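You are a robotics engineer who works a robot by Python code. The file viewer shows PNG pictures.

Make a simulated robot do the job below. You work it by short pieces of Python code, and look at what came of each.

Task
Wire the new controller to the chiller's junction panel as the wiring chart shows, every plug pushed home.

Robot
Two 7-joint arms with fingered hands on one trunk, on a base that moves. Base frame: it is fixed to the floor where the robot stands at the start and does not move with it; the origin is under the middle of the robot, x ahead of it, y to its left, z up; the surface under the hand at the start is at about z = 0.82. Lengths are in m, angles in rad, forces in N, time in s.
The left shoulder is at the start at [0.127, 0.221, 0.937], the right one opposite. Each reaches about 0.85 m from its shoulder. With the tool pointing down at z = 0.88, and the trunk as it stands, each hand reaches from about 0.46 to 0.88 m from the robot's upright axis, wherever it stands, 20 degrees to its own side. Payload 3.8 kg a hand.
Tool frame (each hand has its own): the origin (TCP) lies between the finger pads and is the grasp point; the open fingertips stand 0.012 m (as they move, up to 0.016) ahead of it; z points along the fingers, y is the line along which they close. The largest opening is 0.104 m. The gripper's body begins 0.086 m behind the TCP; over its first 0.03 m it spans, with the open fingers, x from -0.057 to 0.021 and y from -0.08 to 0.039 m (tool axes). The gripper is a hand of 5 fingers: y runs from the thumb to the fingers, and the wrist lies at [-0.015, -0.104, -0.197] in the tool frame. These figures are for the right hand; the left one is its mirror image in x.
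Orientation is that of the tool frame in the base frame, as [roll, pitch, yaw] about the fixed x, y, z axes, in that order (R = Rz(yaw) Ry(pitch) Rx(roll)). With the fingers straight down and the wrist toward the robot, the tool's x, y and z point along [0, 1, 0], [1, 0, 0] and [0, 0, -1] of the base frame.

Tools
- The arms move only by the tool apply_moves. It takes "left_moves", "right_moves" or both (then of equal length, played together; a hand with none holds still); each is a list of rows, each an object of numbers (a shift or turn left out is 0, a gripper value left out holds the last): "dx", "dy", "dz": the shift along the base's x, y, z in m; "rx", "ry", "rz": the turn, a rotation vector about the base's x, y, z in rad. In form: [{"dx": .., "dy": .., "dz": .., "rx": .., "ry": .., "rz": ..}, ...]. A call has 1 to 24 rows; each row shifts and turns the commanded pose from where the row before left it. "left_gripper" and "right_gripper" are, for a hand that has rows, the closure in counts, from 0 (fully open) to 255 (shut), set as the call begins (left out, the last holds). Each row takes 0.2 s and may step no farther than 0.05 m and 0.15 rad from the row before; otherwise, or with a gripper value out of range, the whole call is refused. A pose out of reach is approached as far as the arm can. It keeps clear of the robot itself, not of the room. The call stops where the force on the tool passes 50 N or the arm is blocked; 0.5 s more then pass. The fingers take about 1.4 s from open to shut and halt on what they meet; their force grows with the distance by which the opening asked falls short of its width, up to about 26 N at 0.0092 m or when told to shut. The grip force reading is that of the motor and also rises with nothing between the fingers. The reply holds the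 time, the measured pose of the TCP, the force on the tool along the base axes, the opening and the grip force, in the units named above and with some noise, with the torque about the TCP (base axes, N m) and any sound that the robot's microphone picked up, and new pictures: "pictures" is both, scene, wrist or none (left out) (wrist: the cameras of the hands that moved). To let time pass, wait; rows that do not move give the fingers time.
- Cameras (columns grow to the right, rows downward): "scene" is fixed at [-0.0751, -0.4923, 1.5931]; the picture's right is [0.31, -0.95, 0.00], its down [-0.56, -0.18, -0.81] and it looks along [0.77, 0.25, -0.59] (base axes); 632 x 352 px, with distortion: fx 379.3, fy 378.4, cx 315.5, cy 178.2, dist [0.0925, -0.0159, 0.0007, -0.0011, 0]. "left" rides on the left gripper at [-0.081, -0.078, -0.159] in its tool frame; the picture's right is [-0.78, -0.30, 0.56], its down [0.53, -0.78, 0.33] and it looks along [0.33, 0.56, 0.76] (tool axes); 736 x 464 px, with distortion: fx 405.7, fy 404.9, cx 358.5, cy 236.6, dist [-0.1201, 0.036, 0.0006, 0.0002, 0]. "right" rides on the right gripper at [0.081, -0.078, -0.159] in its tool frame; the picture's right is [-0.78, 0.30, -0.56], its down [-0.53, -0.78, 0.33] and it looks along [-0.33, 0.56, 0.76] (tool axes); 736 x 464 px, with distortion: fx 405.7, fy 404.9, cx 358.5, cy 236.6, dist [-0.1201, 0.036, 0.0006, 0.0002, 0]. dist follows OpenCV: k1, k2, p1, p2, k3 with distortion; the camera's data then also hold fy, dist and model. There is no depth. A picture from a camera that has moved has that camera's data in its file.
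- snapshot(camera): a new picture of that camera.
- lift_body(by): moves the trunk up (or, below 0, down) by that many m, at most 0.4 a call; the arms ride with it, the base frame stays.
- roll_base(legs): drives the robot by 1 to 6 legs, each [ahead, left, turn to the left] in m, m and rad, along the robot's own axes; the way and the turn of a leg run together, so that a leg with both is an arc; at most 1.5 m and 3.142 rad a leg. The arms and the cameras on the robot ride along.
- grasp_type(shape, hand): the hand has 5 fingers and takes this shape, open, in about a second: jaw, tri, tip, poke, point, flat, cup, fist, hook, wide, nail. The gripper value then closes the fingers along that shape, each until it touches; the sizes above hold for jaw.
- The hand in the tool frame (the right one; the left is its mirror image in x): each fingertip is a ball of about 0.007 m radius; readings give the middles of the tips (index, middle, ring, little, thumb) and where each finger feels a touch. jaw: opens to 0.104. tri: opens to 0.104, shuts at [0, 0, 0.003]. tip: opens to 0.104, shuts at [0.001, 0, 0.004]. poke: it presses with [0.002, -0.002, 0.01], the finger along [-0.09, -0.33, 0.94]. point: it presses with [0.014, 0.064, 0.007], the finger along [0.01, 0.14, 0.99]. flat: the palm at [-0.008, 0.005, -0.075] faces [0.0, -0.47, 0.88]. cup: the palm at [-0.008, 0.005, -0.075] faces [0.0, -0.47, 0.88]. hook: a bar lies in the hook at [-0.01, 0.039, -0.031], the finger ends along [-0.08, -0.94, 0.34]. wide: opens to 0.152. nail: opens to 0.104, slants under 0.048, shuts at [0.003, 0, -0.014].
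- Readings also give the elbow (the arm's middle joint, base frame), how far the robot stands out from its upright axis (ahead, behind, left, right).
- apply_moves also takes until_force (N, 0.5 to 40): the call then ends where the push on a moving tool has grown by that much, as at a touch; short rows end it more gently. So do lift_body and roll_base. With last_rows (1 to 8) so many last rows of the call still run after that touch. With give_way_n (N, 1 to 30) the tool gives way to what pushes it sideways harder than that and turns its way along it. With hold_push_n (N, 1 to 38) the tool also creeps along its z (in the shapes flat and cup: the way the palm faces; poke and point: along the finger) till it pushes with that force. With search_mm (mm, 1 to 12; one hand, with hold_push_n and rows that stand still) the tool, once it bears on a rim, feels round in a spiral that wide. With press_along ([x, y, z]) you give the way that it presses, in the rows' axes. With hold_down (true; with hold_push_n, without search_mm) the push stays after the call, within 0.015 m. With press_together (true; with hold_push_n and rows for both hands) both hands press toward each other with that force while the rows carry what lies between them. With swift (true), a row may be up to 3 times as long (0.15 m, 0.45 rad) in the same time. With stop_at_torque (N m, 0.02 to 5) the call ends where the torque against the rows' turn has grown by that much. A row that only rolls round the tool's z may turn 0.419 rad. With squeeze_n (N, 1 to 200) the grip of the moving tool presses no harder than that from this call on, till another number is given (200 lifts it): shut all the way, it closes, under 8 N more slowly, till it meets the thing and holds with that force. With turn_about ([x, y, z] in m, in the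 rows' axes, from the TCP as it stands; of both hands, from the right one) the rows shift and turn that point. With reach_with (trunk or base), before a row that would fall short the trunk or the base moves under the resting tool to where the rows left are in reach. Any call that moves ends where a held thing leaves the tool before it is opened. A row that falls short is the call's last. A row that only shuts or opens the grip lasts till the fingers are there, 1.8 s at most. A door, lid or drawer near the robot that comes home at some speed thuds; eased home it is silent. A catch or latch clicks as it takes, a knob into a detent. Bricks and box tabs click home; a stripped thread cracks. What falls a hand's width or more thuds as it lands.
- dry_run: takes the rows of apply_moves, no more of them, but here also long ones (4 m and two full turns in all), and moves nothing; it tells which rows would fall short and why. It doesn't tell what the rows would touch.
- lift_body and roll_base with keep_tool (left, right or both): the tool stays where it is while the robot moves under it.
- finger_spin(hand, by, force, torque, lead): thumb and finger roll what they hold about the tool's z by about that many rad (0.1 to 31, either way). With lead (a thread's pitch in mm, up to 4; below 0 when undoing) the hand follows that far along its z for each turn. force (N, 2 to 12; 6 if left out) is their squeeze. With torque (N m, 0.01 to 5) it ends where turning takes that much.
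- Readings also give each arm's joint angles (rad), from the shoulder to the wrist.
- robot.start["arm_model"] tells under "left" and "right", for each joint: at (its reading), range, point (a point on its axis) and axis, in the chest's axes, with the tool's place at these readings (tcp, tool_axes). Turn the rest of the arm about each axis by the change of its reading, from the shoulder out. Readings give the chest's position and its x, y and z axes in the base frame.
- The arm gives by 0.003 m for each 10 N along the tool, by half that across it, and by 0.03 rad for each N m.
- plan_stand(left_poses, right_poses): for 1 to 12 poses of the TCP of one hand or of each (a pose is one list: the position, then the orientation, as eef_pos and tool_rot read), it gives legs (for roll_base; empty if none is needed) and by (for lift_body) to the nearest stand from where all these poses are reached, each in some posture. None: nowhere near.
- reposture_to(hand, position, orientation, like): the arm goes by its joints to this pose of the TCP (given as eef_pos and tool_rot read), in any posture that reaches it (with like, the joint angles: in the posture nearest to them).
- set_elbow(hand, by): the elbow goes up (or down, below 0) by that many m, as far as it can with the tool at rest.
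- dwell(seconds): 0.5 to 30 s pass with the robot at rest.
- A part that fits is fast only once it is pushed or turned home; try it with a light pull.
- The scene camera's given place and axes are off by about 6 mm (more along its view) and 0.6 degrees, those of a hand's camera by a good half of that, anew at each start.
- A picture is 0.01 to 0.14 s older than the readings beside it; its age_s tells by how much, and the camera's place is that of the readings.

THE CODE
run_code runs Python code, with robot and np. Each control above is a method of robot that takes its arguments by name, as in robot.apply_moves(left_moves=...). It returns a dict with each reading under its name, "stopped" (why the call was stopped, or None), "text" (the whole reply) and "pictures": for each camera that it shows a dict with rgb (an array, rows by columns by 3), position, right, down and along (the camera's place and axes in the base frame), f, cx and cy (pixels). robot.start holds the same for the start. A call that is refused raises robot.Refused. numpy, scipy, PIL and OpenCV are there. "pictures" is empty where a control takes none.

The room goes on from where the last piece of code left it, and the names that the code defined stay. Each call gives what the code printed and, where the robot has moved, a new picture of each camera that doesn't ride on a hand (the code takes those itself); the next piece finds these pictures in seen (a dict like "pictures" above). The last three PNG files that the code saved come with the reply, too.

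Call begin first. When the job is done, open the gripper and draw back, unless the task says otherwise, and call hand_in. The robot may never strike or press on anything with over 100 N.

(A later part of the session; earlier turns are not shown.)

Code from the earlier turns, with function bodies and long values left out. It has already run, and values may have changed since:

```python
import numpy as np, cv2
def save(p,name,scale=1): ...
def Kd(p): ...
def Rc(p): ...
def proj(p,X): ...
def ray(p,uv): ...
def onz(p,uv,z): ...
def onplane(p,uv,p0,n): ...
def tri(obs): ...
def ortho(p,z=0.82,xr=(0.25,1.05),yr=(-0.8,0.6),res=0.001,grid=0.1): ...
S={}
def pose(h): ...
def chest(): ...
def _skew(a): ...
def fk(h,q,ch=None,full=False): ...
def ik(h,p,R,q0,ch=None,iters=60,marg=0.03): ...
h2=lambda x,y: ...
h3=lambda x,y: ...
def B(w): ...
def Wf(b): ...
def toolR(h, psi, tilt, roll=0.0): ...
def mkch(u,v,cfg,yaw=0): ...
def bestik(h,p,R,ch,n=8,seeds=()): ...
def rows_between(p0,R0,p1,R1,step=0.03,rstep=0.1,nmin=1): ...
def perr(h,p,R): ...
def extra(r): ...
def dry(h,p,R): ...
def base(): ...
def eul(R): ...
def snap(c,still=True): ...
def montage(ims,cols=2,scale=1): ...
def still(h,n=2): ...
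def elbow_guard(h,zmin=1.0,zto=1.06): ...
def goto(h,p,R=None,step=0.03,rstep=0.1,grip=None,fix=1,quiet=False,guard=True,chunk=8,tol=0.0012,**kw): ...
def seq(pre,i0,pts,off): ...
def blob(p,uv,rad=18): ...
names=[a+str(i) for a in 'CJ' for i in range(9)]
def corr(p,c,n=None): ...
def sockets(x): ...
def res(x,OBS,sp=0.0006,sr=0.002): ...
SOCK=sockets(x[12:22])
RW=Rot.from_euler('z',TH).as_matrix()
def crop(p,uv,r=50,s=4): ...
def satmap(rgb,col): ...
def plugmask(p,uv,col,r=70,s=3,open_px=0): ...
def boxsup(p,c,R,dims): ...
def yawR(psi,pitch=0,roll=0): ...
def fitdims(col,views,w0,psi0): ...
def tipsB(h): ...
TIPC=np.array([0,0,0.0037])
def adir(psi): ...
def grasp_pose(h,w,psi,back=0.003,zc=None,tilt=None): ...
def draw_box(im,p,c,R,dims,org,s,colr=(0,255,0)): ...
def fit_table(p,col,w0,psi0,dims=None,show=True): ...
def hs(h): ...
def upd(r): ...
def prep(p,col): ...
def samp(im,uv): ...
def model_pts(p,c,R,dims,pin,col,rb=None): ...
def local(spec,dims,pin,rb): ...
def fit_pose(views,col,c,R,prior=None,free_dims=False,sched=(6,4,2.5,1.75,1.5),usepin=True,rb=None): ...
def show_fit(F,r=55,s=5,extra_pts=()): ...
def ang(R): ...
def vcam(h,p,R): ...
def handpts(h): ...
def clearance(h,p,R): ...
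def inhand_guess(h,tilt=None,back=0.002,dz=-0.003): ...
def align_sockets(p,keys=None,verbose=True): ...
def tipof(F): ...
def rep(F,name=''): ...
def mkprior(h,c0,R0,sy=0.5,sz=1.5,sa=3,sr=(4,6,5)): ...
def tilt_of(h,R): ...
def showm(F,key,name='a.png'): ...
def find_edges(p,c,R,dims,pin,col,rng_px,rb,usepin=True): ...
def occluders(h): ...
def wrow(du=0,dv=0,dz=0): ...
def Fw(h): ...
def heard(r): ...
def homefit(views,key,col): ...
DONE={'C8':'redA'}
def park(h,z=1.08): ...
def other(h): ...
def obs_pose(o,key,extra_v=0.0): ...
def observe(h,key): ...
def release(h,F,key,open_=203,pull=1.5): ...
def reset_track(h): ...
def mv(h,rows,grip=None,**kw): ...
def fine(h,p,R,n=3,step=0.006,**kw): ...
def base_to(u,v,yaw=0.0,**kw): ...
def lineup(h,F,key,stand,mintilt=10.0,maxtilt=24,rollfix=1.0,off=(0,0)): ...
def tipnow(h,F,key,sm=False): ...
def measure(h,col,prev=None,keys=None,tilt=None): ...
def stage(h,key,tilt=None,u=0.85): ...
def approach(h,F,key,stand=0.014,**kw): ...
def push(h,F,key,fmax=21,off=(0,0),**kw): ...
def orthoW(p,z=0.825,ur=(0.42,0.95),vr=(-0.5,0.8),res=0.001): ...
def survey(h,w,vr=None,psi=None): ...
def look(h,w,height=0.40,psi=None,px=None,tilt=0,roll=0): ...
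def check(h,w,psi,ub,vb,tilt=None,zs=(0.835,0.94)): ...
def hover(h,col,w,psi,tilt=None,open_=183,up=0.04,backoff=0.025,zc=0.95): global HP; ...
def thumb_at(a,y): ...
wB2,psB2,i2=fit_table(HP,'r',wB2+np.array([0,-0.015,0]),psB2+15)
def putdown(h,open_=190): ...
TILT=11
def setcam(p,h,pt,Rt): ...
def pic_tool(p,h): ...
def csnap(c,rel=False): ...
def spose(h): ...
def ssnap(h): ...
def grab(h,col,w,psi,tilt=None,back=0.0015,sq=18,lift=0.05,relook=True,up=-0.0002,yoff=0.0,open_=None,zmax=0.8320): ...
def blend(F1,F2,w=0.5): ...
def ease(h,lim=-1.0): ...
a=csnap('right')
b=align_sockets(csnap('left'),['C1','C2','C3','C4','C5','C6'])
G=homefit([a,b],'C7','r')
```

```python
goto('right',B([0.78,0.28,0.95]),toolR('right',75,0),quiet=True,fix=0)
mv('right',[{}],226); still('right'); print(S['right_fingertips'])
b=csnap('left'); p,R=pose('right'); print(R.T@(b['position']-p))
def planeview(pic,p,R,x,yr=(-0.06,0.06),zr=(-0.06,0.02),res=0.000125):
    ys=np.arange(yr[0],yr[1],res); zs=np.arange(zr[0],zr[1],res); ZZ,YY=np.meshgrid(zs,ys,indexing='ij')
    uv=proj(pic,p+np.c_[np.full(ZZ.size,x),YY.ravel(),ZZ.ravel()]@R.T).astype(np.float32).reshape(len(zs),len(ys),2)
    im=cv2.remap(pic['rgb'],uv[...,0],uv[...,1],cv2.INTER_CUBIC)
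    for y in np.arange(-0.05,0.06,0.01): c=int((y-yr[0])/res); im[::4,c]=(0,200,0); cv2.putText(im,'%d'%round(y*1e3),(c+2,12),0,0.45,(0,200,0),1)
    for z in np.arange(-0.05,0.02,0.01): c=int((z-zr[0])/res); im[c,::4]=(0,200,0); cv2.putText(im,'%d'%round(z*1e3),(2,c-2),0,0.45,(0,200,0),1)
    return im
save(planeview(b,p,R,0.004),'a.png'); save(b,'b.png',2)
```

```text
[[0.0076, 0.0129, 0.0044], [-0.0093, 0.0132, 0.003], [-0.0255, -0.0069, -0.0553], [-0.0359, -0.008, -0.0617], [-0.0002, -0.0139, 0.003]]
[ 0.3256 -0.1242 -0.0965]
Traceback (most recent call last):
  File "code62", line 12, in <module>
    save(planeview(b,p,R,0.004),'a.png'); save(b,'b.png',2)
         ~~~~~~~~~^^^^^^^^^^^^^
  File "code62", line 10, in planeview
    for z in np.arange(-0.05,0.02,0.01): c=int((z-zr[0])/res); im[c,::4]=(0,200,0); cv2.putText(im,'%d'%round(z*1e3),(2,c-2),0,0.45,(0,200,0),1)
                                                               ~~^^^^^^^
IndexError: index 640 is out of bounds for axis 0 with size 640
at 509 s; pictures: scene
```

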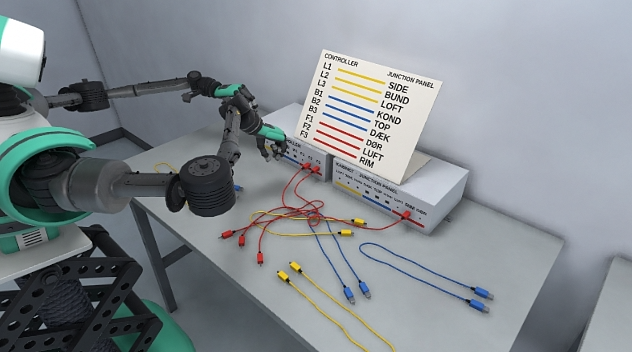

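```python
save(planeview(b,p,R,0.004,zr=(-0.06,0.025)),'a.png')
```

```text
at 509 s; pictures: a.png
```

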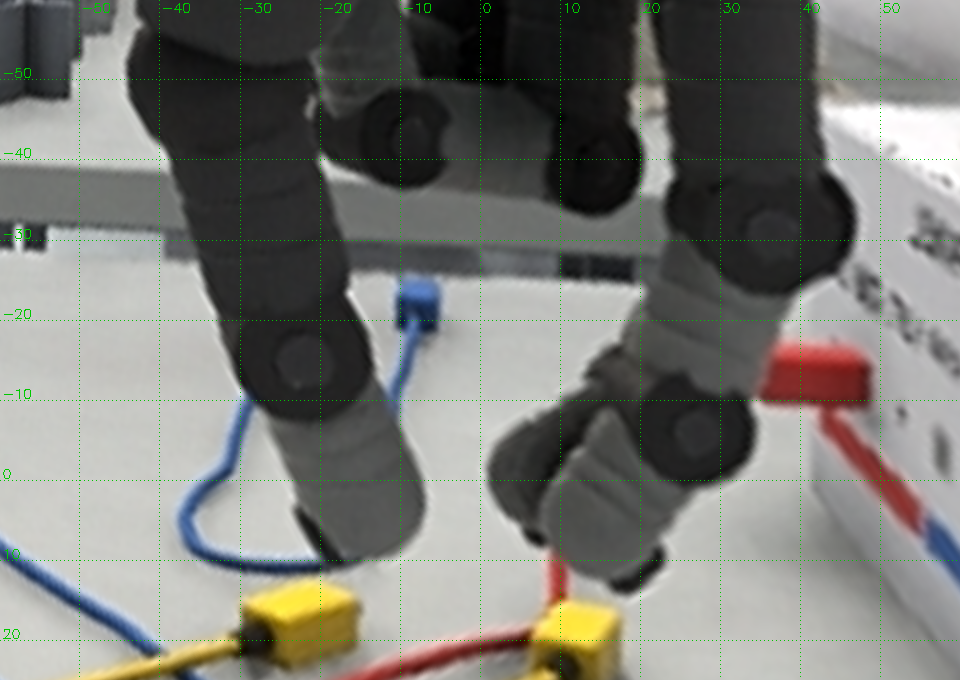

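```python
park('right'); park('left')
base_to(0.21,-0.03)
mv('left',[{}],206); mv('right',[{}],185)
vs=Wf(SOCK['C7'])[1]; R=toolR('left',0,TILT)
goto('left',B([0.82,vs,0.94]),R,fix=0,step=0.03)
observe('left','C7'); reset_track('left')
fine('left',B([0.865,vs,0.905]),R,n=4,step=0.009); still('left')
a=ssnap('left'); b=align_sockets(csnap('right'),['J0','J1','J2','J3','J4','C6','C5','C4'])
c0=B([0.9021,vs,0.8707]); G=fit_pose([a,b],'r',c0,RW,mkprior(None,c0,RW,2,2,3,(8,3,3)),sched=(5,4,2.5,2,1.5),usepin=False); rep(G); showm(G,'C7'); save(montage([a,b]),'b.png'); print(S['left_fingertips'])
```

```text
left at [0.797  0.4956 0.9892] err mm [ 3.  -0.7  1. ] rot [0. 0. 0.] F [0.5, -0.8, 0.1] q [ 1.38  0.74 -1.29  1.59  2.36 -0.45 -1.14] elb [0.5  0.92 1.05] []
base [ 0.212 -0.037 -0.015] None []
left at [0.8203 0.2478 0.9389] err mm [-0.3  0.5  1.1] rot [ 0.    -0.    -0.002] F [-0.2, 0.2, 1.0] q [ 1.99  0.7  -1.92  1.48  1.2  -1.74  2.38] elb [0.51 0.34 1.18] []
right at [ 0.8824 -0.0009  0.9933] err mm [-0.2  0.9 -1.5] rot [ 0.003  0.    -0.002] F [0.4, -0.4, 0.5] q [ 1.41  0.39 -1.15  1.06  2.34 -0.71 -1.26] elb [ 0.53 -0.35  1.04] []
align ['J0', 'J1', 'J2', 'C6', 'C5'] before [ 0.99 -1.46] shift [0.9  1.35 0.86] [-0.9 -0.4  1. ] rms 0.34
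 c [0.9023 0.2477 0.8712] rpy [1.6 0.7 0.1] tip [0.9301 0.2477 0.8708] n 158 130 med 0.45 sd [0.1  0.09 0.16 0.65 0.98 0.64]
[[-0.0089, 0.017, 0.0041], [0.0094, 0.017, 0.0036], [0.0248, -0.0071, -0.0554], [0.0361, -0.008, -0.0622], [0.0002, -0.0182, 0.0032]]
at 534 s; pictures: scene, a.png, b.png
```

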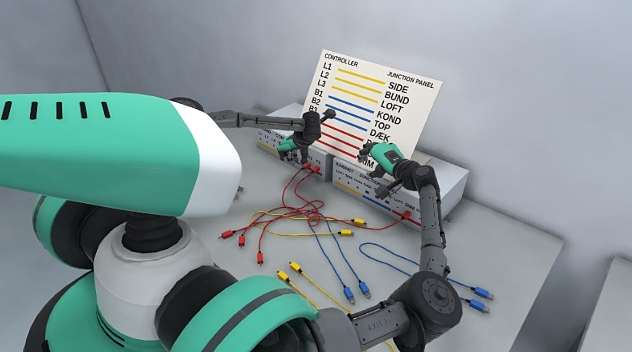

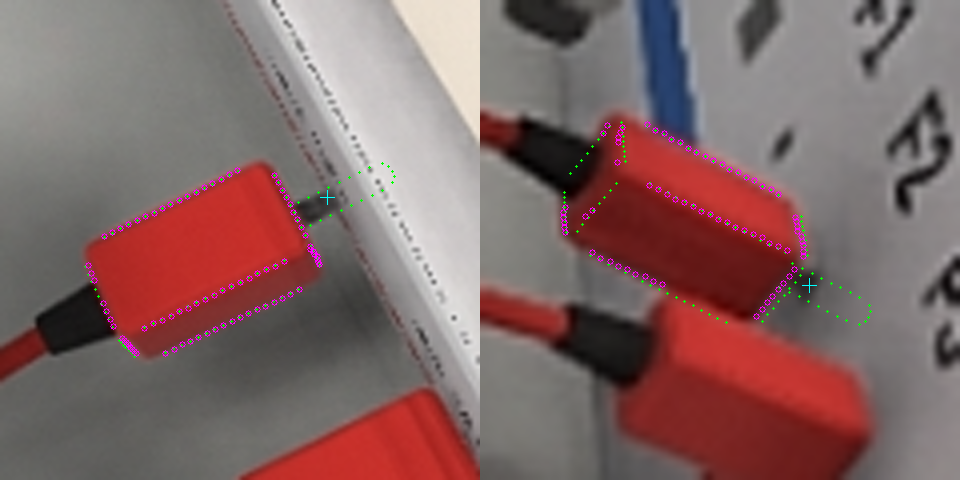

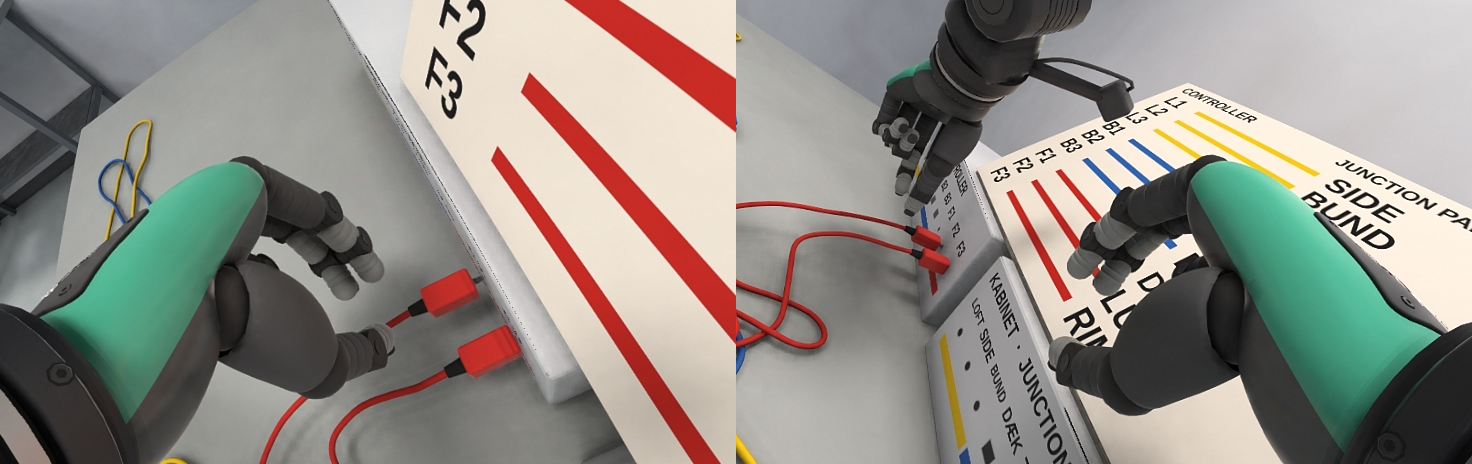

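```python
def regrip(h,G,key,col,back=0.002,sq=22,zoff=0.002):
    R=toolR(h,0,TILT); ft=np.array(S[h+'_fingertips']); yoff=-0.0168-ft[4][1]
    pg=G['c']+B([-back,0,zoff])-R@TIPC+R[:,1]*yoff
    fine(h,pg+[0,0,0.02],R,n=2); r=fine(h,pg,R,n=3,step=0.003,until_force=3); hs(h)
    if r['stopped']: return None
    yb=R[:,1]*(-yoff-0.0005); mv(h,[dict(dx=yb[0],dy=yb[1])]); mv(h,[{}],255,squeeze_n=sq); still(h,3); hs(h)
    p,R=spose(h); F=dict(G); F['ct']=R.T@(G['c']-p); F['Rt']=R.T@G['R']; return F
def press(h,F,key,fmax=21,dmax=14):
    snapped=False; d=0
    for i in range(20):
        f=Fw(h); lat=np.clip(f[1:]*0.2,-0.6,0.6)*1e-3*(np.abs(f[1:])>1.5); stp=0.001 if snapped else 0.002
        r=mv(h,[wrow(stp/2,lat[0]/2,lat[1]/2)]*2+[{}]*3); t=tipnow(h,F,key); f=Fw(h); d+=stp*1e3
        print('  cmd %.0f'%d,t.round(1),f.round(1),heard(r),r['stopped'] or '','thumb x',S[h+'_fingertips'][4][0])
        if snapped: return 'home'
        if 'snap' in heard(r) or 'click' in heard(r):
            snapped=True
            if f[0]<-15: return 'home'
        if r['stopped']: return 'stopped'
        if not snapped and (f[0]<-fmax or d>dmax): return 'nosnap'
mv('left',[{}],208); still('left')
F=regrip('left',G,'C7','r')
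if F is not None: st=press('left',F,'C7',dmax=16); print(st)
```

```text
gap 0.02 Fg 0.0 tips [-0.0089  0.017   0.0041] [ 0.0002 -0.0182  0.0032] touch None F [ 0.6  0.6 -0.1] tcp [0.8995 0.2489 0.8772]
gap 0.0094 Fg 21.8 tips [-0.0091  0.012   0.0045] [-0.0002 -0.0114  0.0027] touch [[-0.0089, 0.0077, 0.0037], [0.0092, 0.0074, 0.0043], None, None, [0.0002, -0.0066, 0.0027]] F [-1.   0.2  0.2] tcp [0.9004 0.2478 0.8779]
  cmd 2 [10.6  0.2  0.3] [-3.6 -0.6  0.4]   thumb x 0.0006
  cmd 4 [11.3  0.  -0.3] [-7.1  0.1  0.6]   thumb x 0.0006
  cmd 6 [12.4  0.6 -0.3] [-8.8  0.6  0.6]   thumb x 0.0006
  cmd 8 [15.4  0.2  0.2] [-9.1  1.3  0.5]   thumb x 0.0006
  cmd 10 [15.5 -0.3 -0.2] [-9.6  1.5  0.1] snap  thumb x 0.0006
  cmd 11 [16.1 -0.   0.1] [-10.1   1.1   0.4]   thumb x 0.0006
home
at 549 s; pictures: scene
```

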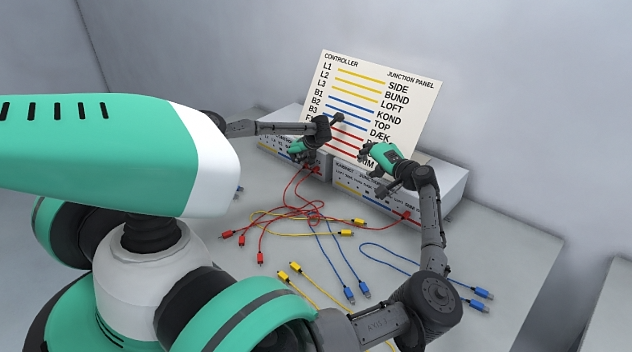

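```python
def bottom(h,F,key,fb=14):
    for i in range(5):
        if Fw(h)[0]<-fb: break
        r=mv(h,[wrow(0.0012)]+[{}]*3)
    print('  bottom',tipnow(h,F,key).round(1),Fw(h).round(1),i)
def release(h,F,key,open_=208,pull=1.5):
    bottom(h,F,key)
    for i in range(10):
        f=Fw(h)[0]
        if f>pull: break
        r=mv(h,[wrow(-0.0015 if f<-4 else -0.001)]*(2 if f<-8 else 1)+[{}]*3)
    print('  pull',Fw(h).round(1),tipnow(h,F,key).round(1),heard(r))
    f=Fw(h); r=mv(h,[wrow(0.001,*(np.clip(f[1:]*0.25,-1,1)*1e-3))]+[{}]*2)
    r=mv(h,[{}],open_); still(h); hs(h)
    r=mv(h,[wrow(-0.0015,0,0.007)]*4,until_force=5); print(r['stopped'] or '',heard(r))
    if r['stopped']: return None
    r=mv(h,[wrow(-0.012,0,0.005)]*3+[{}]*2)
    a=csnap(h); b=align_sockets(csnap(other(h)),[k for k in names if k not in DONE and k!=key],False)
    G=homefit([a,b],key,F['col']); showm(G,key,'b.png'); return G
G=release('left',F,'C7'); DONE['C7']='redB'
```

```text
bottom [16.6 -0.1 -0.1] [-14.4   1.    0.2] 2
  pull [3.1 1.7 0.3] [14.7 -1.1  1.3] 
gap 0.0188 Fg 0.1 tips [-0.009   0.017   0.0044] [ 0.001  -0.0183  0.0032] touch None F [-0.3  0.3 -0.2] tcp [0.9052 0.249  0.8781]
 
C7 c [0.9073 0.2469 0.8712] rpy [0.8 0.5 1.1] tip [0.9351 0.2474 0.871 ] n 150 126 med 0.44 sd [0.1  0.08 0.15 0.67 0.93 0.62]
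  offset from home mm [ 0.06 -1.47  0.35]
at 561 s; pictures: scene, b.png
```

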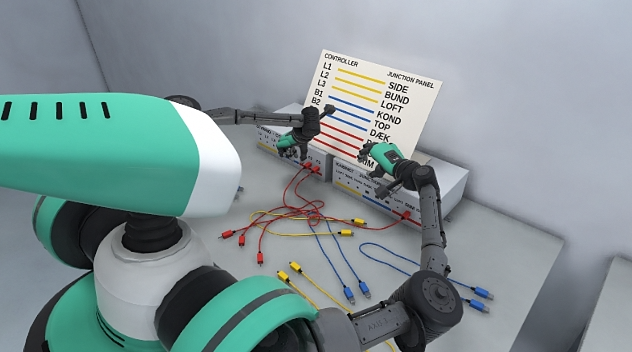

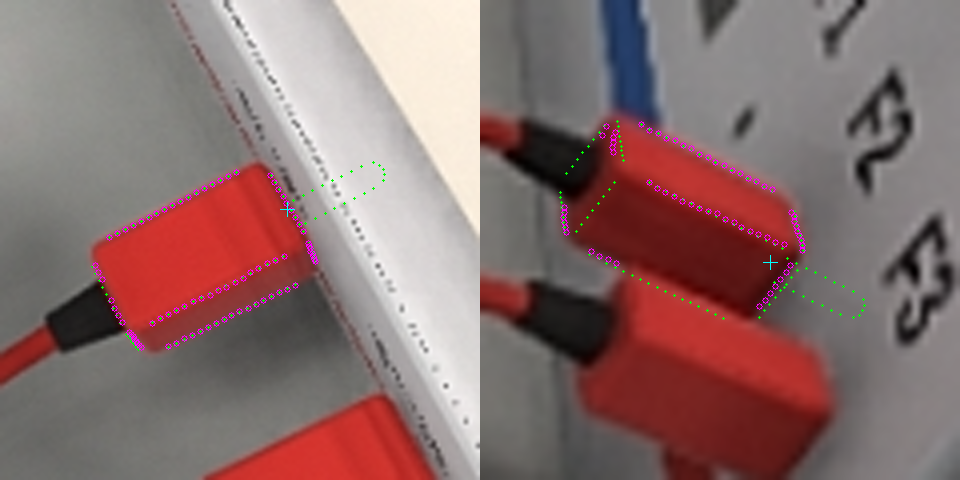

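```python
park('right')
goto('left',B([0.80,0.25,0.96]),quiet=True,fix=0)
goto('left',B([0.68,0.25,0.98]),toolR('left',-90,TILT),quiet=True,fix=0,step=0.04,rstep=0.13)
base_to(0.08,0.0)
w,psi=hover('left','r',wB2,psB2-360,backoff=0.03)
```

```text
base [ 0.077 -0.007 -0.021] None []
left at [0.5791 0.2194 0.8705] err mm [ 1.  -2.4  2.1] rot [ 0.005 -0.001  0.003] F [-0.2, -0.4, 0.5] q [ 1.73  0.91 -1.77  1.35  2.3  -1.39 -1.35] elb [0.34 0.43 1.12] []
plug r [0.5462 0.2251 0.8277] psi -196.6 rms 0.73
at 578 s; pictures: scene, a.png
```

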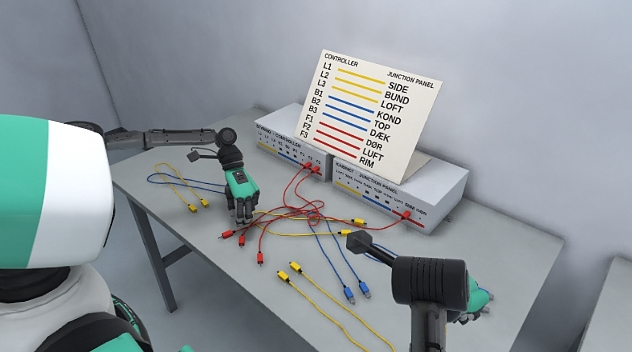

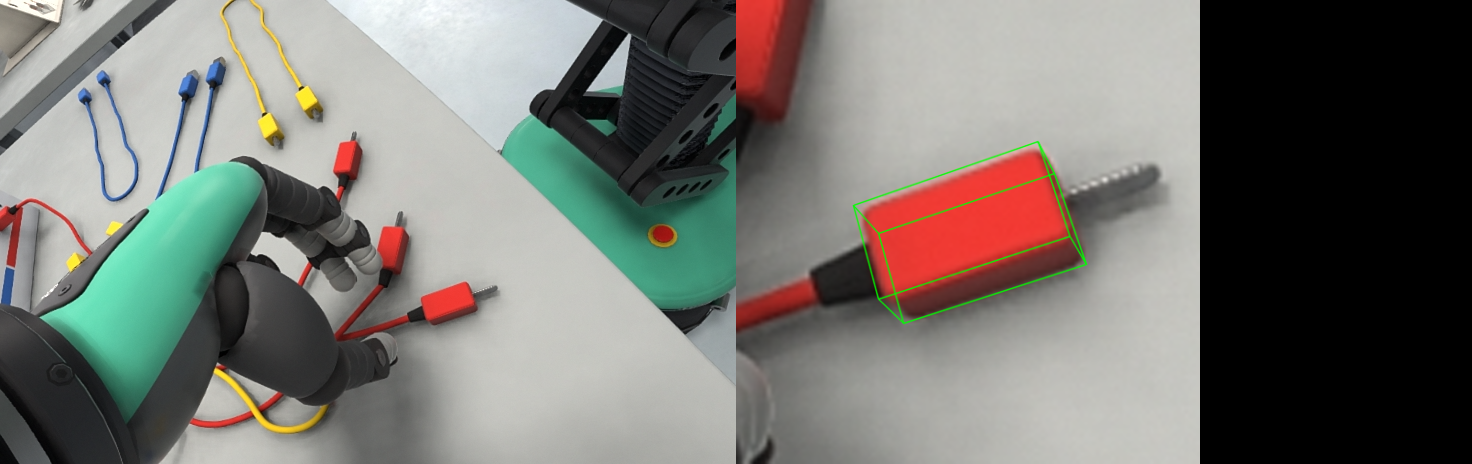

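```python
wC1,psC1,_=fit_table(HP,'r',Wf(onz(HP,(394,248),0.828)[0]),-140); wC2,psC2,_=fit_table(HP,'r',Wf(onz(HP,(347,160),0.828)[0]),-130)
ok=grab('left','r',w,psi,open_=198,yoff=-0.001,sq=20)
```

```text
plug r [0.5557 0.1754 0.8277] psi -130.2 rms 2.12
plug r [0.5464 0.0891 0.8277] psi -127.0 rms 0.80
left at [0.5469 0.224  0.8381] err mm [1.6 1.5 2.5] rot [-0.001 -0.004  0.   ] F [-0.8, 0.6, 0.3] q [ 1.7   0.95 -1.82  1.42  2.27 -1.39 -1.46] elb [0.34 0.44 1.11] []
relook [-0.7 -0.2 -0.1] psi 164.7 60 37
touchdown True tips z [0.8331 0.8304 0.8323] None
 
gap 0.0109 Fg 19.4 tips [-0.0085  0.0144  0.0033] [-0.0007 -0.0112  0.0019] touch [[-0.0079, 0.0094, 0.0025], [0.0092, 0.0085, 0.0043], None, None, [0.0003, -0.0062, 0.0027]] F [0.1 0.  0.1] tcp [0.5487 0.2255 0.884 ]
at 586 s; pictures: scene, a.png
```

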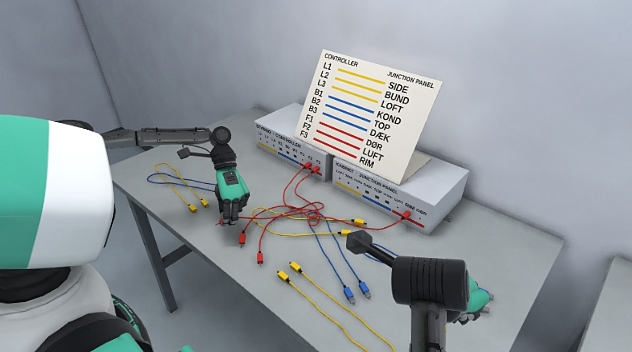

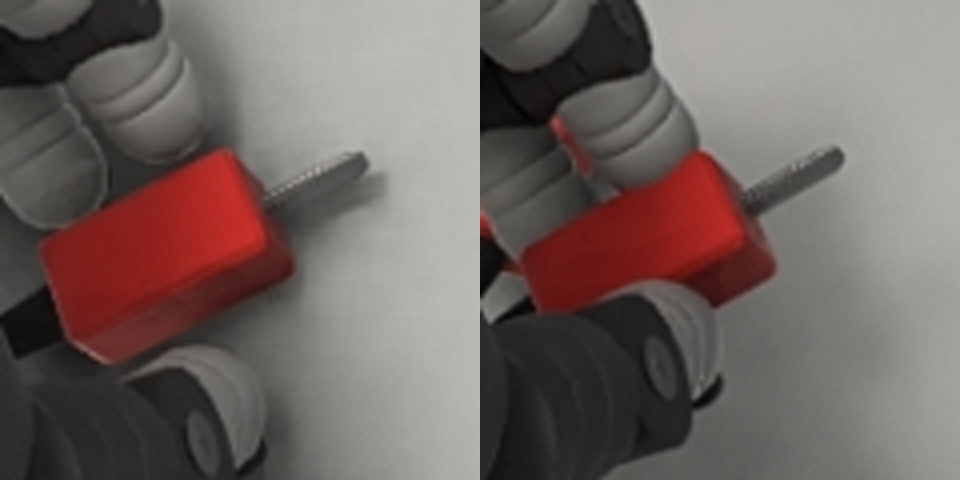

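```python
goto('left',B([0.58,0.20,0.92]),toolR('left',-150,TILT),step=0.02,rstep=0.08,fix=0,quiet=True)
goto('right',B([0.50,-0.42,1.12]),toolR('right',45,10),quiet=True,fix=0); still('right'); t1=csnap('right')
goto('right',B([0.62,-0.45,1.14]),toolR('right',30,10),quiet=True,fix=0); still('right'); t2=csnap('right')
save(t1,'a.png',1.5); save(t2,'b.png',1.5); hs('left')
```

```text
gap 0.0108 Fg 20.3 tips [-0.008   0.0123  0.0032] [ 0.0011 -0.0125  0.0029] touch [[-0.0077, 0.008, 0.0031], [0.0085, 0.0067, 0.0041], None, None, [0.001, -0.0064, 0.003]] F [-0.3 -0.3 -0. ] tcp [0.5784 0.199  0.9198]
at 595 s; pictures: scene, a.png, b.png
```

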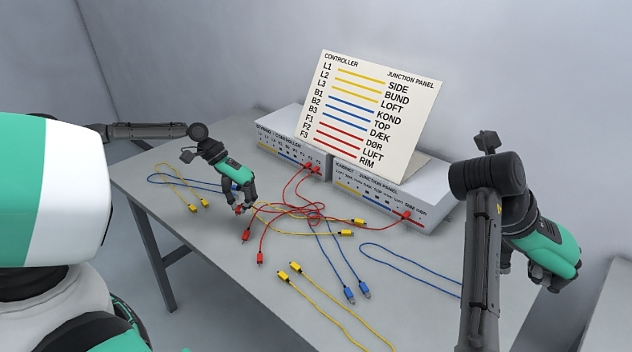

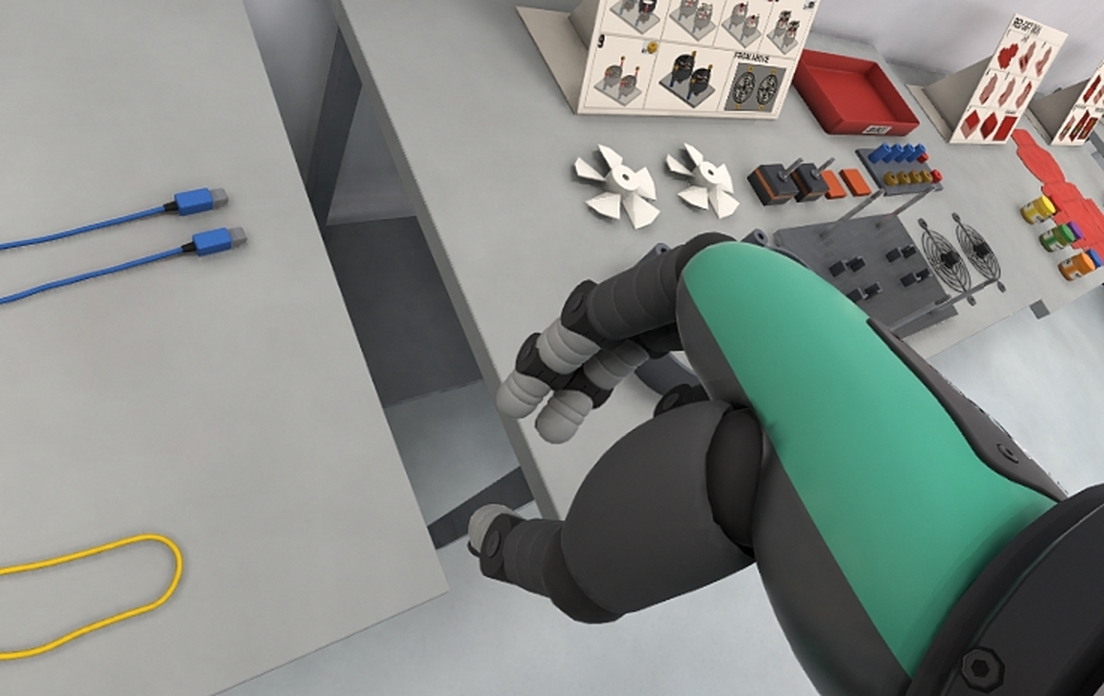

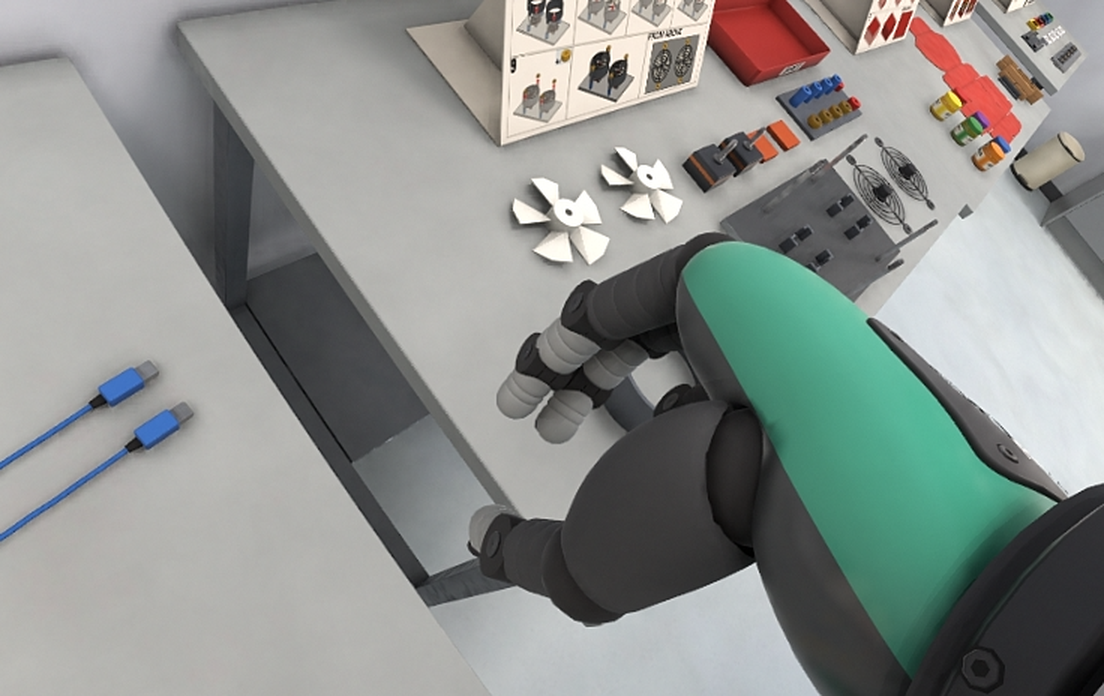

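```python
X,e=tri([(t1,np.array([430,540])/1.5),(t2,np.array([425,597])/1.5)]); print('leg',Wf(X),e)
print('card',Wf(onz(t2,np.array([[500,145],[700,85]])/1.5,0.82)),'tab2 front',Wf(onz(t2,np.array([[875,312],[965,200]])/1.5,0.82)))
park('right',1.1)
goto('left',B([0.63,0.14,0.93]),toolR('left',-90,TILT),step=0.02,rstep=0.08,fix=0,quiet=True); hs('left')
base_to(0.13,-0.15); hs('left')
goto('left',B([0.72,0.02,0.93]),toolR('left',-45,TILT),step=0.02,rstep=0.08,fix=0,quiet=True); hs('left')
pr=csnap('right'); pl=csnap('left'); save(montage([pl,pr]),'a.png')
```

```text
leg [ 0.5252 -0.6008  0.4217] [array([-5.6, -0. ]), array([ 5.4, -1.4])]
card [[ 0.9222 -0.8508  0.82  ]
 [ 0.9218 -1.3075  0.82  ]] tab2 front [[ 0.4586 -1.2822  0.82  ]
 [ 0.4628 -1.9253  0.82  ]]
left at [0.6299 0.1425 0.9278] err mm [ 0.1 -2.5  2.2] rot [ 0.006 -0.003  0.002] F [0.1, -0.3, -1.2] q [ 2.04  1.   -1.96  1.99  1.14 -0.93  1.26] elb [0.32 0.44 1.17] []
gap 0.01 Fg 20.7 tips [-0.0093  0.0125  0.003 ] [-0.0001 -0.0117  0.0029] touch [[-0.0087, 0.0083, 0.0029], [0.0085, 0.008, 0.0022], None, None, [0.0003, -0.0068, 0.003]] F [ 0.2 -0.2 -1.2] tcp [0.6299 0.1425 0.9278]
base [ 0.132 -0.142 -0.022] None []
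gap 0.0103 Fg 19.7 tips [-0.0093  0.0125  0.003 ] [-0.0001 -0.0117  0.0029] touch [[-0.0087, 0.0082, 0.0026], [0.0087, 0.0075, 0.0027], None, None, [0.0, -0.0065, 0.0028]] F [ 0.1  0.4 -0.4] tcp [ 0.685  -0.0022  0.9287]
gap 0.0106 Fg 19.5 tips [-0.0088  0.0126  0.0035] [-0.0009 -0.0124  0.0031] touch [[-0.0078, 0.0084, 0.0034], [0.009, 0.0074, 0.0036], None, None, [-0.0002, -0.0083, 0.0035]] F [0.1 0.2 0.9] tcp [0.7191 0.0202 0.9289]
at 606 s; pictures: scene, a.png
```

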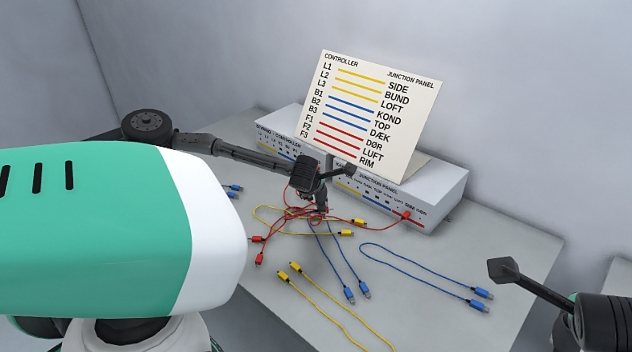

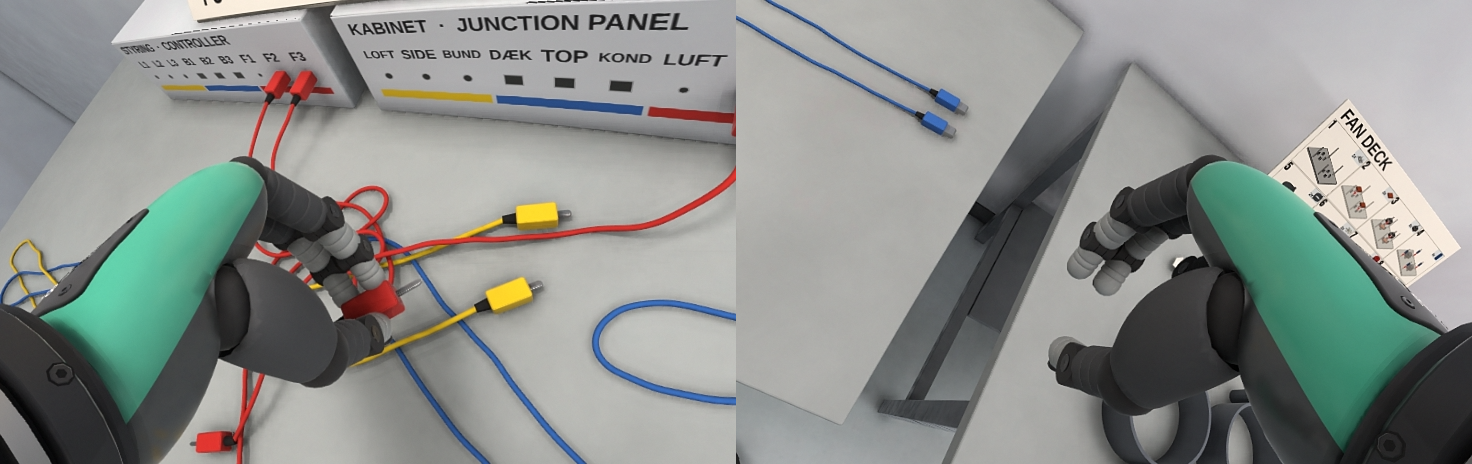

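```python
base_to(0.21,-0.24); hs('left')
goto('left',B([0.80,0.0,0.92]),toolR('left',-10,TILT),step=0.02,rstep=0.08,fix=0,quiet=True)
base_to(0.21,-0.35); hs('left')
stage('left','J6')
F=measure('left','r'); showm(F,'J6'); save(montage(F['views']),'b.png')
```

```text
base [ 0.212 -0.245 -0.023] None []
gap 0.0106 Fg 19.6 tips [-0.0088  0.0126  0.0035] [ 0.0002 -0.0112  0.003 ] touch [[-0.0078, 0.0078, 0.0029], [0.0082, 0.0071, 0.0026], None, None, [0.0001, -0.0086, 0.0032]] F [ 0.7  0.7 -0.6] tcp [ 0.7981 -0.0794  0.9288]
base [ 0.207 -0.351 -0.018] None []
gap 0.0101 Fg 19.8 tips [-0.0088  0.0126  0.0035] [ 0.0002 -0.0112  0.003 ] touch [[-0.0079, 0.0079, 0.0034], [0.0079, 0.0065, 0.0032], None, None, [-0.0002, -0.0065, 0.0026]] F [-0.4  0.4 -0.4] tcp [ 0.7996 -0.1017  0.9197]
left at [ 0.8319 -0.0947  0.9049] err mm [ 3.1 -0.9  0.1] rot [-0.004 -0.005  0.003] F [0.1, 0.1, -0.4] q [ 1.91  0.58 -1.92  1.38  1.19 -1.7   2.42] elb [0.53 0.   1.16] []
right at [ 0.8204 -0.4019  1.0193] err mm [ 2.  -2.1  2.3] rot [-0.002  0.    -0.003] F [-0.7, -0.1, 0.2] q [ 1.41  0.79 -1.21  1.45  2.49 -0.69 -1.24] elb [ 0.47 -0.76  1.07] []
right at [ 0.8842 -0.3452  0.992 ] err mm [-1.8  1.3 -0.4] rot [0.001 0.001 0.003] F [0.4, -0.3, -0.2] q [ 1.43  0.47 -1.19  1.05  2.44 -0.75 -1.33] elb [ 0.53 -0.68  1.06] []
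gap 0.0103 Fg 20.0 tips [-0.0087  0.0135  0.0024] [ 0.001  -0.0119  0.0029] touch [[-0.008, 0.0082, 0.0034], [0.0088, 0.008, 0.0038], None, None, [0.0011, -0.0068, 0.0025]] F [-0.8 -0.1 -0.3] tcp [ 0.8502 -0.0961  0.8785]
  q [ 1.84  0.51 -1.92  1.25  1.17 -1.64  2.41] elbow [ 0.5366 -0.0128  1.1454]
align ['J2', 'J3', 'J4', 'J5', 'J6', 'J8'] before [-0.04  0.16] shift [-0.03  0.34 -0.09] [-0.4  0.2 -0.5] rms 0.32
 c [ 0.8512 -0.0973  0.8725] rpy [1.3 0.8 3. ] tip [ 0.879  -0.0959  0.8721] n 97 85 med 0.45 sd [0.1  0.15 0.26 1.87 0.88 0.55]
  in tool [ 0.  -0.6  5.7] tilt 11.1 nres 6
at 621 s; pictures: scene, a.png, b.png
```

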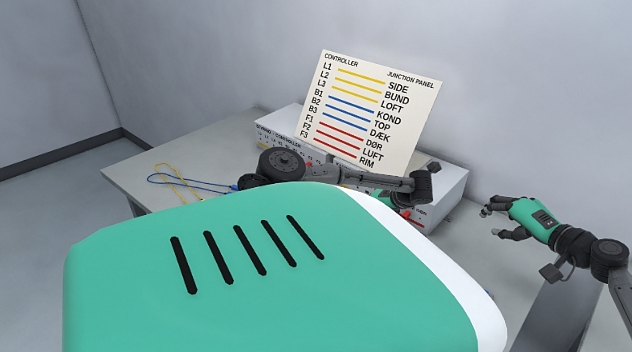

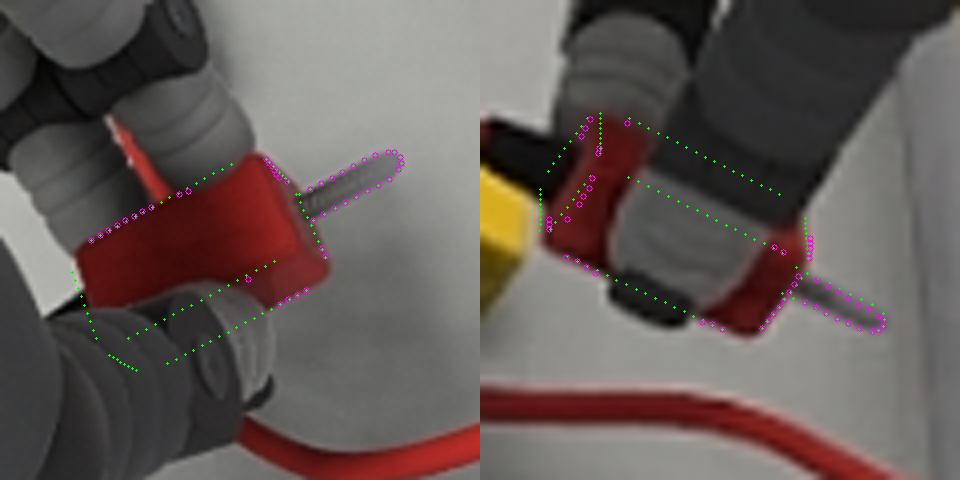

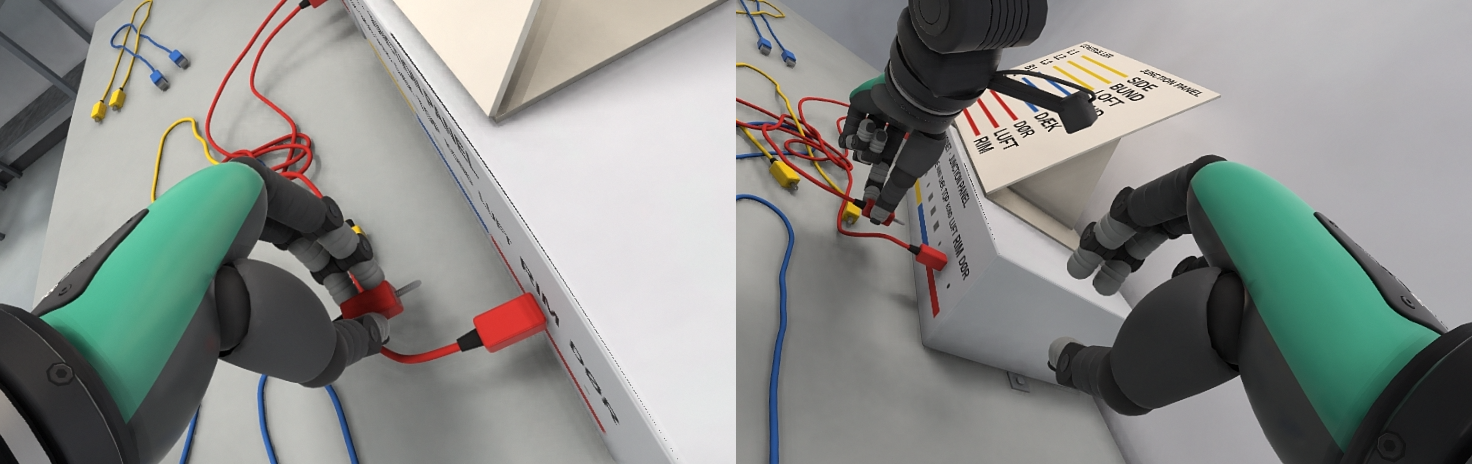

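```python
def insert(h,F,key,tag,**kw):
    F2=approach(h,F,key,stand=0.018,**kw); d=(F2['ct']+F2['Rt'][:,0]*0.027-F['ct']-F['Rt'][:,0]*0.027)*1e3; print('  tip change in tool',d.round(1))
    if np.linalg.norm(d)>3: print('large change; stop'); return F2,'check'
    Fb=blend(F,F2,0.55)
    st=push(h,Fb,key,**kw); print(st)
    if st=='home':
        release(h,Fb,key); DONE[key]=tag
    return Fb,st
F,st=insert('left',F,'J6','redB')
```

```text
align ['J4', 'J5', 'J6', 'J8'] before [-0.06 -0.08] shift [-0.07  0.23 -0.02] [-0.   0.1 -0.2] rms 0.26
 c [ 0.8766 -0.0948  0.87  ] rpy [ 1.  -1.8 -1. ] tip [ 0.9044 -0.0953  0.8709] n 104 79 med 0.73 sd [0.15 0.13 0.26 1.75 0.98 0.58]
  in tool [-0.5 -0.7  5.8] tilt 11.9 nres 11
  tip-socket mm [-16.8   0.3   0.2]
  tip change in tool [-0.7 -0.7 -0.7]
  cmd 1 [2.2 0.2 0.8] [-0.1  0.2 -0.3]  
  cmd 3 [ 2.6 -0.7  1. ] [-1.5  0.7 -0. ]  
  cmd 5 [ 4.4 -0.9  1.1] [-3.5  1.2  0. ]  
  cmd 7 [ 5.7 -0.1  0.8] [-3.1  0.7  0. ]  
  cmd 9 [7.6 0.  0.8] [-4.2  0.4 -0.1]  
  cmd 11 [8.  0.9 0.9] [-7.3  0.4 -0.1]  
  cmd 13 [10.4  0.2  1.3] [-9.3  1.5  0.6]  
  cmd 15 [11.8 -0.4  1.9] [-9.8  0.1  0.2]  
  cmd 17 [13.  -0.8  1.3] [-12.6   0.1  -0. ]  
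  cmd 19 [14.8 -0.4  1.6] [-14.3   0.1   1. ]  
  cmd 21 [15.1 -0.3  1.6] [-16.4  -0.2   0.3] snap 
home
  bottom [15.1 -0.3  1.6] [-16.4  -0.2   0.3] 0
  pull [ 2.4 -3.   1. ] [11.8 -2.2  0.1] 
gap 0.0172 Fg 0.1 tips [-0.0089  0.0164  0.0033] [ 0.0004 -0.0184  0.0024] touch None F [0.  0.1 0. ] tcp [ 0.905  -0.0944  0.8769]
 
J6 c [ 0.9064 -0.0953  0.8704] rpy [-2.7 -0.9 -0.6] tip [ 0.9343 -0.0956  0.8708] n 152 148 med 0.35 sd [0.09 0.08 0.14 0.67 0.87 0.63]
  offset from home mm [-0.97  0.33 -0.25]
at 649 s; pictures: scene, a.png, b.png
```

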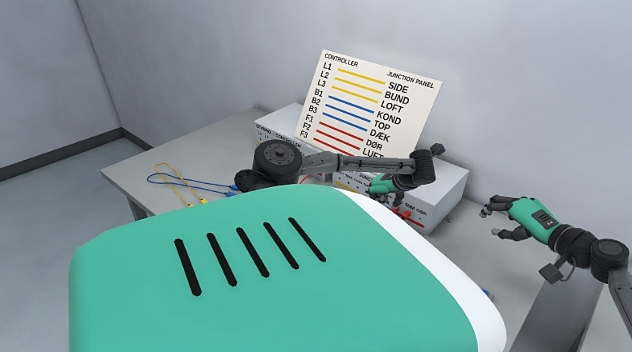

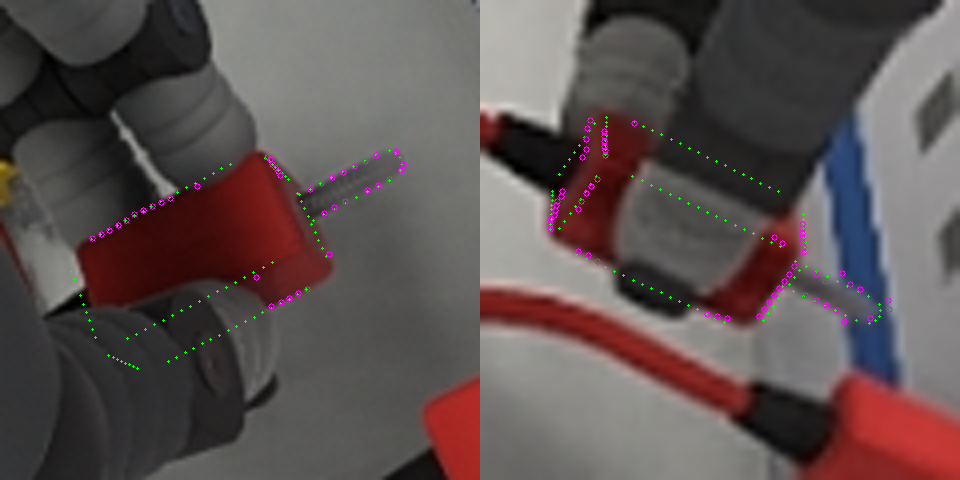

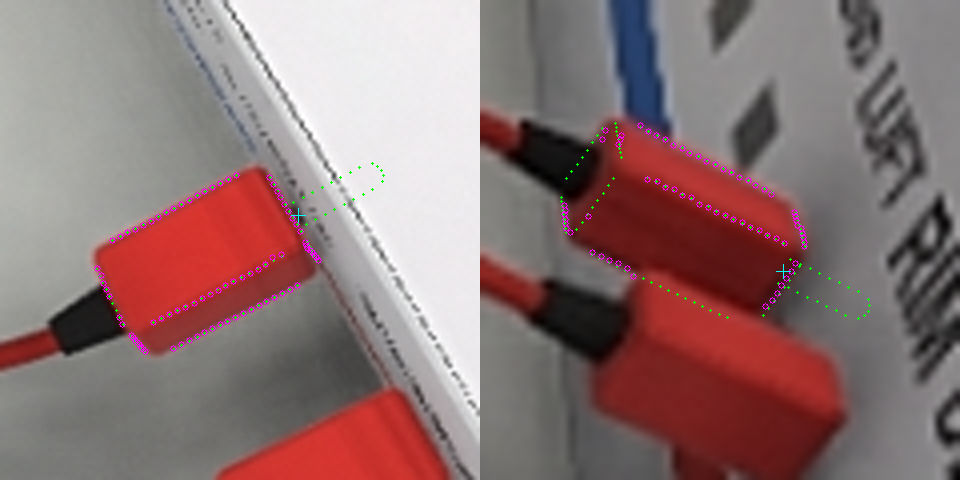

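```python
a=csnap('left'); b=align_sockets(csnap('right'),['J0','J1','J2','J3','J4','J5','J8'])
G6=homefit([a,b],'J6','r'); G7=homefit([a,b],'J7','r')
def topview(p,v0,v1,z=0.8775,ur=(0.87,0.935),res=0.0001):
    us=np.arange(ur[1],ur[0],-res); vs=np.arange(v1,v0,-res); UU,VV=np.meshgrid(us,vs,indexing='ij')
    uv=proj(p,B(np.c_[UU.ravel(),VV.ravel(),np.full(UU.size,z)])).astype(np.float32).reshape(len(us),len(vs),2)
    im=cv2.remap(p['rgb'],uv[...,0],uv[...,1],cv2.INTER_CUBIC)
    for u in(0.921,0.8933): im[int(round((ur[1]-u)/res)),::4]=(0,255,0)
    return im
save(topview(a,-0.16,-0.06),'a.png')
```

```text
align ['J3', 'J4', 'J5', 'J8'] before [ 0.07 -0.17] shift [0.02 0.26 0.12] [-0.1 -0.1 -0. ] rms 0.33
J6 c [ 0.9064 -0.0953  0.8704] rpy [-2.6 -0.9 -0.6] tip [ 0.9343 -0.0956  0.8708] n 153 148 med 0.39 sd [0.09 0.08 0.14 0.68 0.87 0.64]
  offset from home mm [-0.93  0.34 -0.26]
J7 c [ 0.9072 -0.1312  0.8705] rpy [-1.6 -0.5 -1. ] tip [ 0.935  -0.1317  0.8707] n 131 109 med 0.61 sd [0.09 0.07 0.16 0.76 0.88 0.54]
  offset from home mm [-0.21  0.47 -0.18]
at 649 s; pictures: a.png
```

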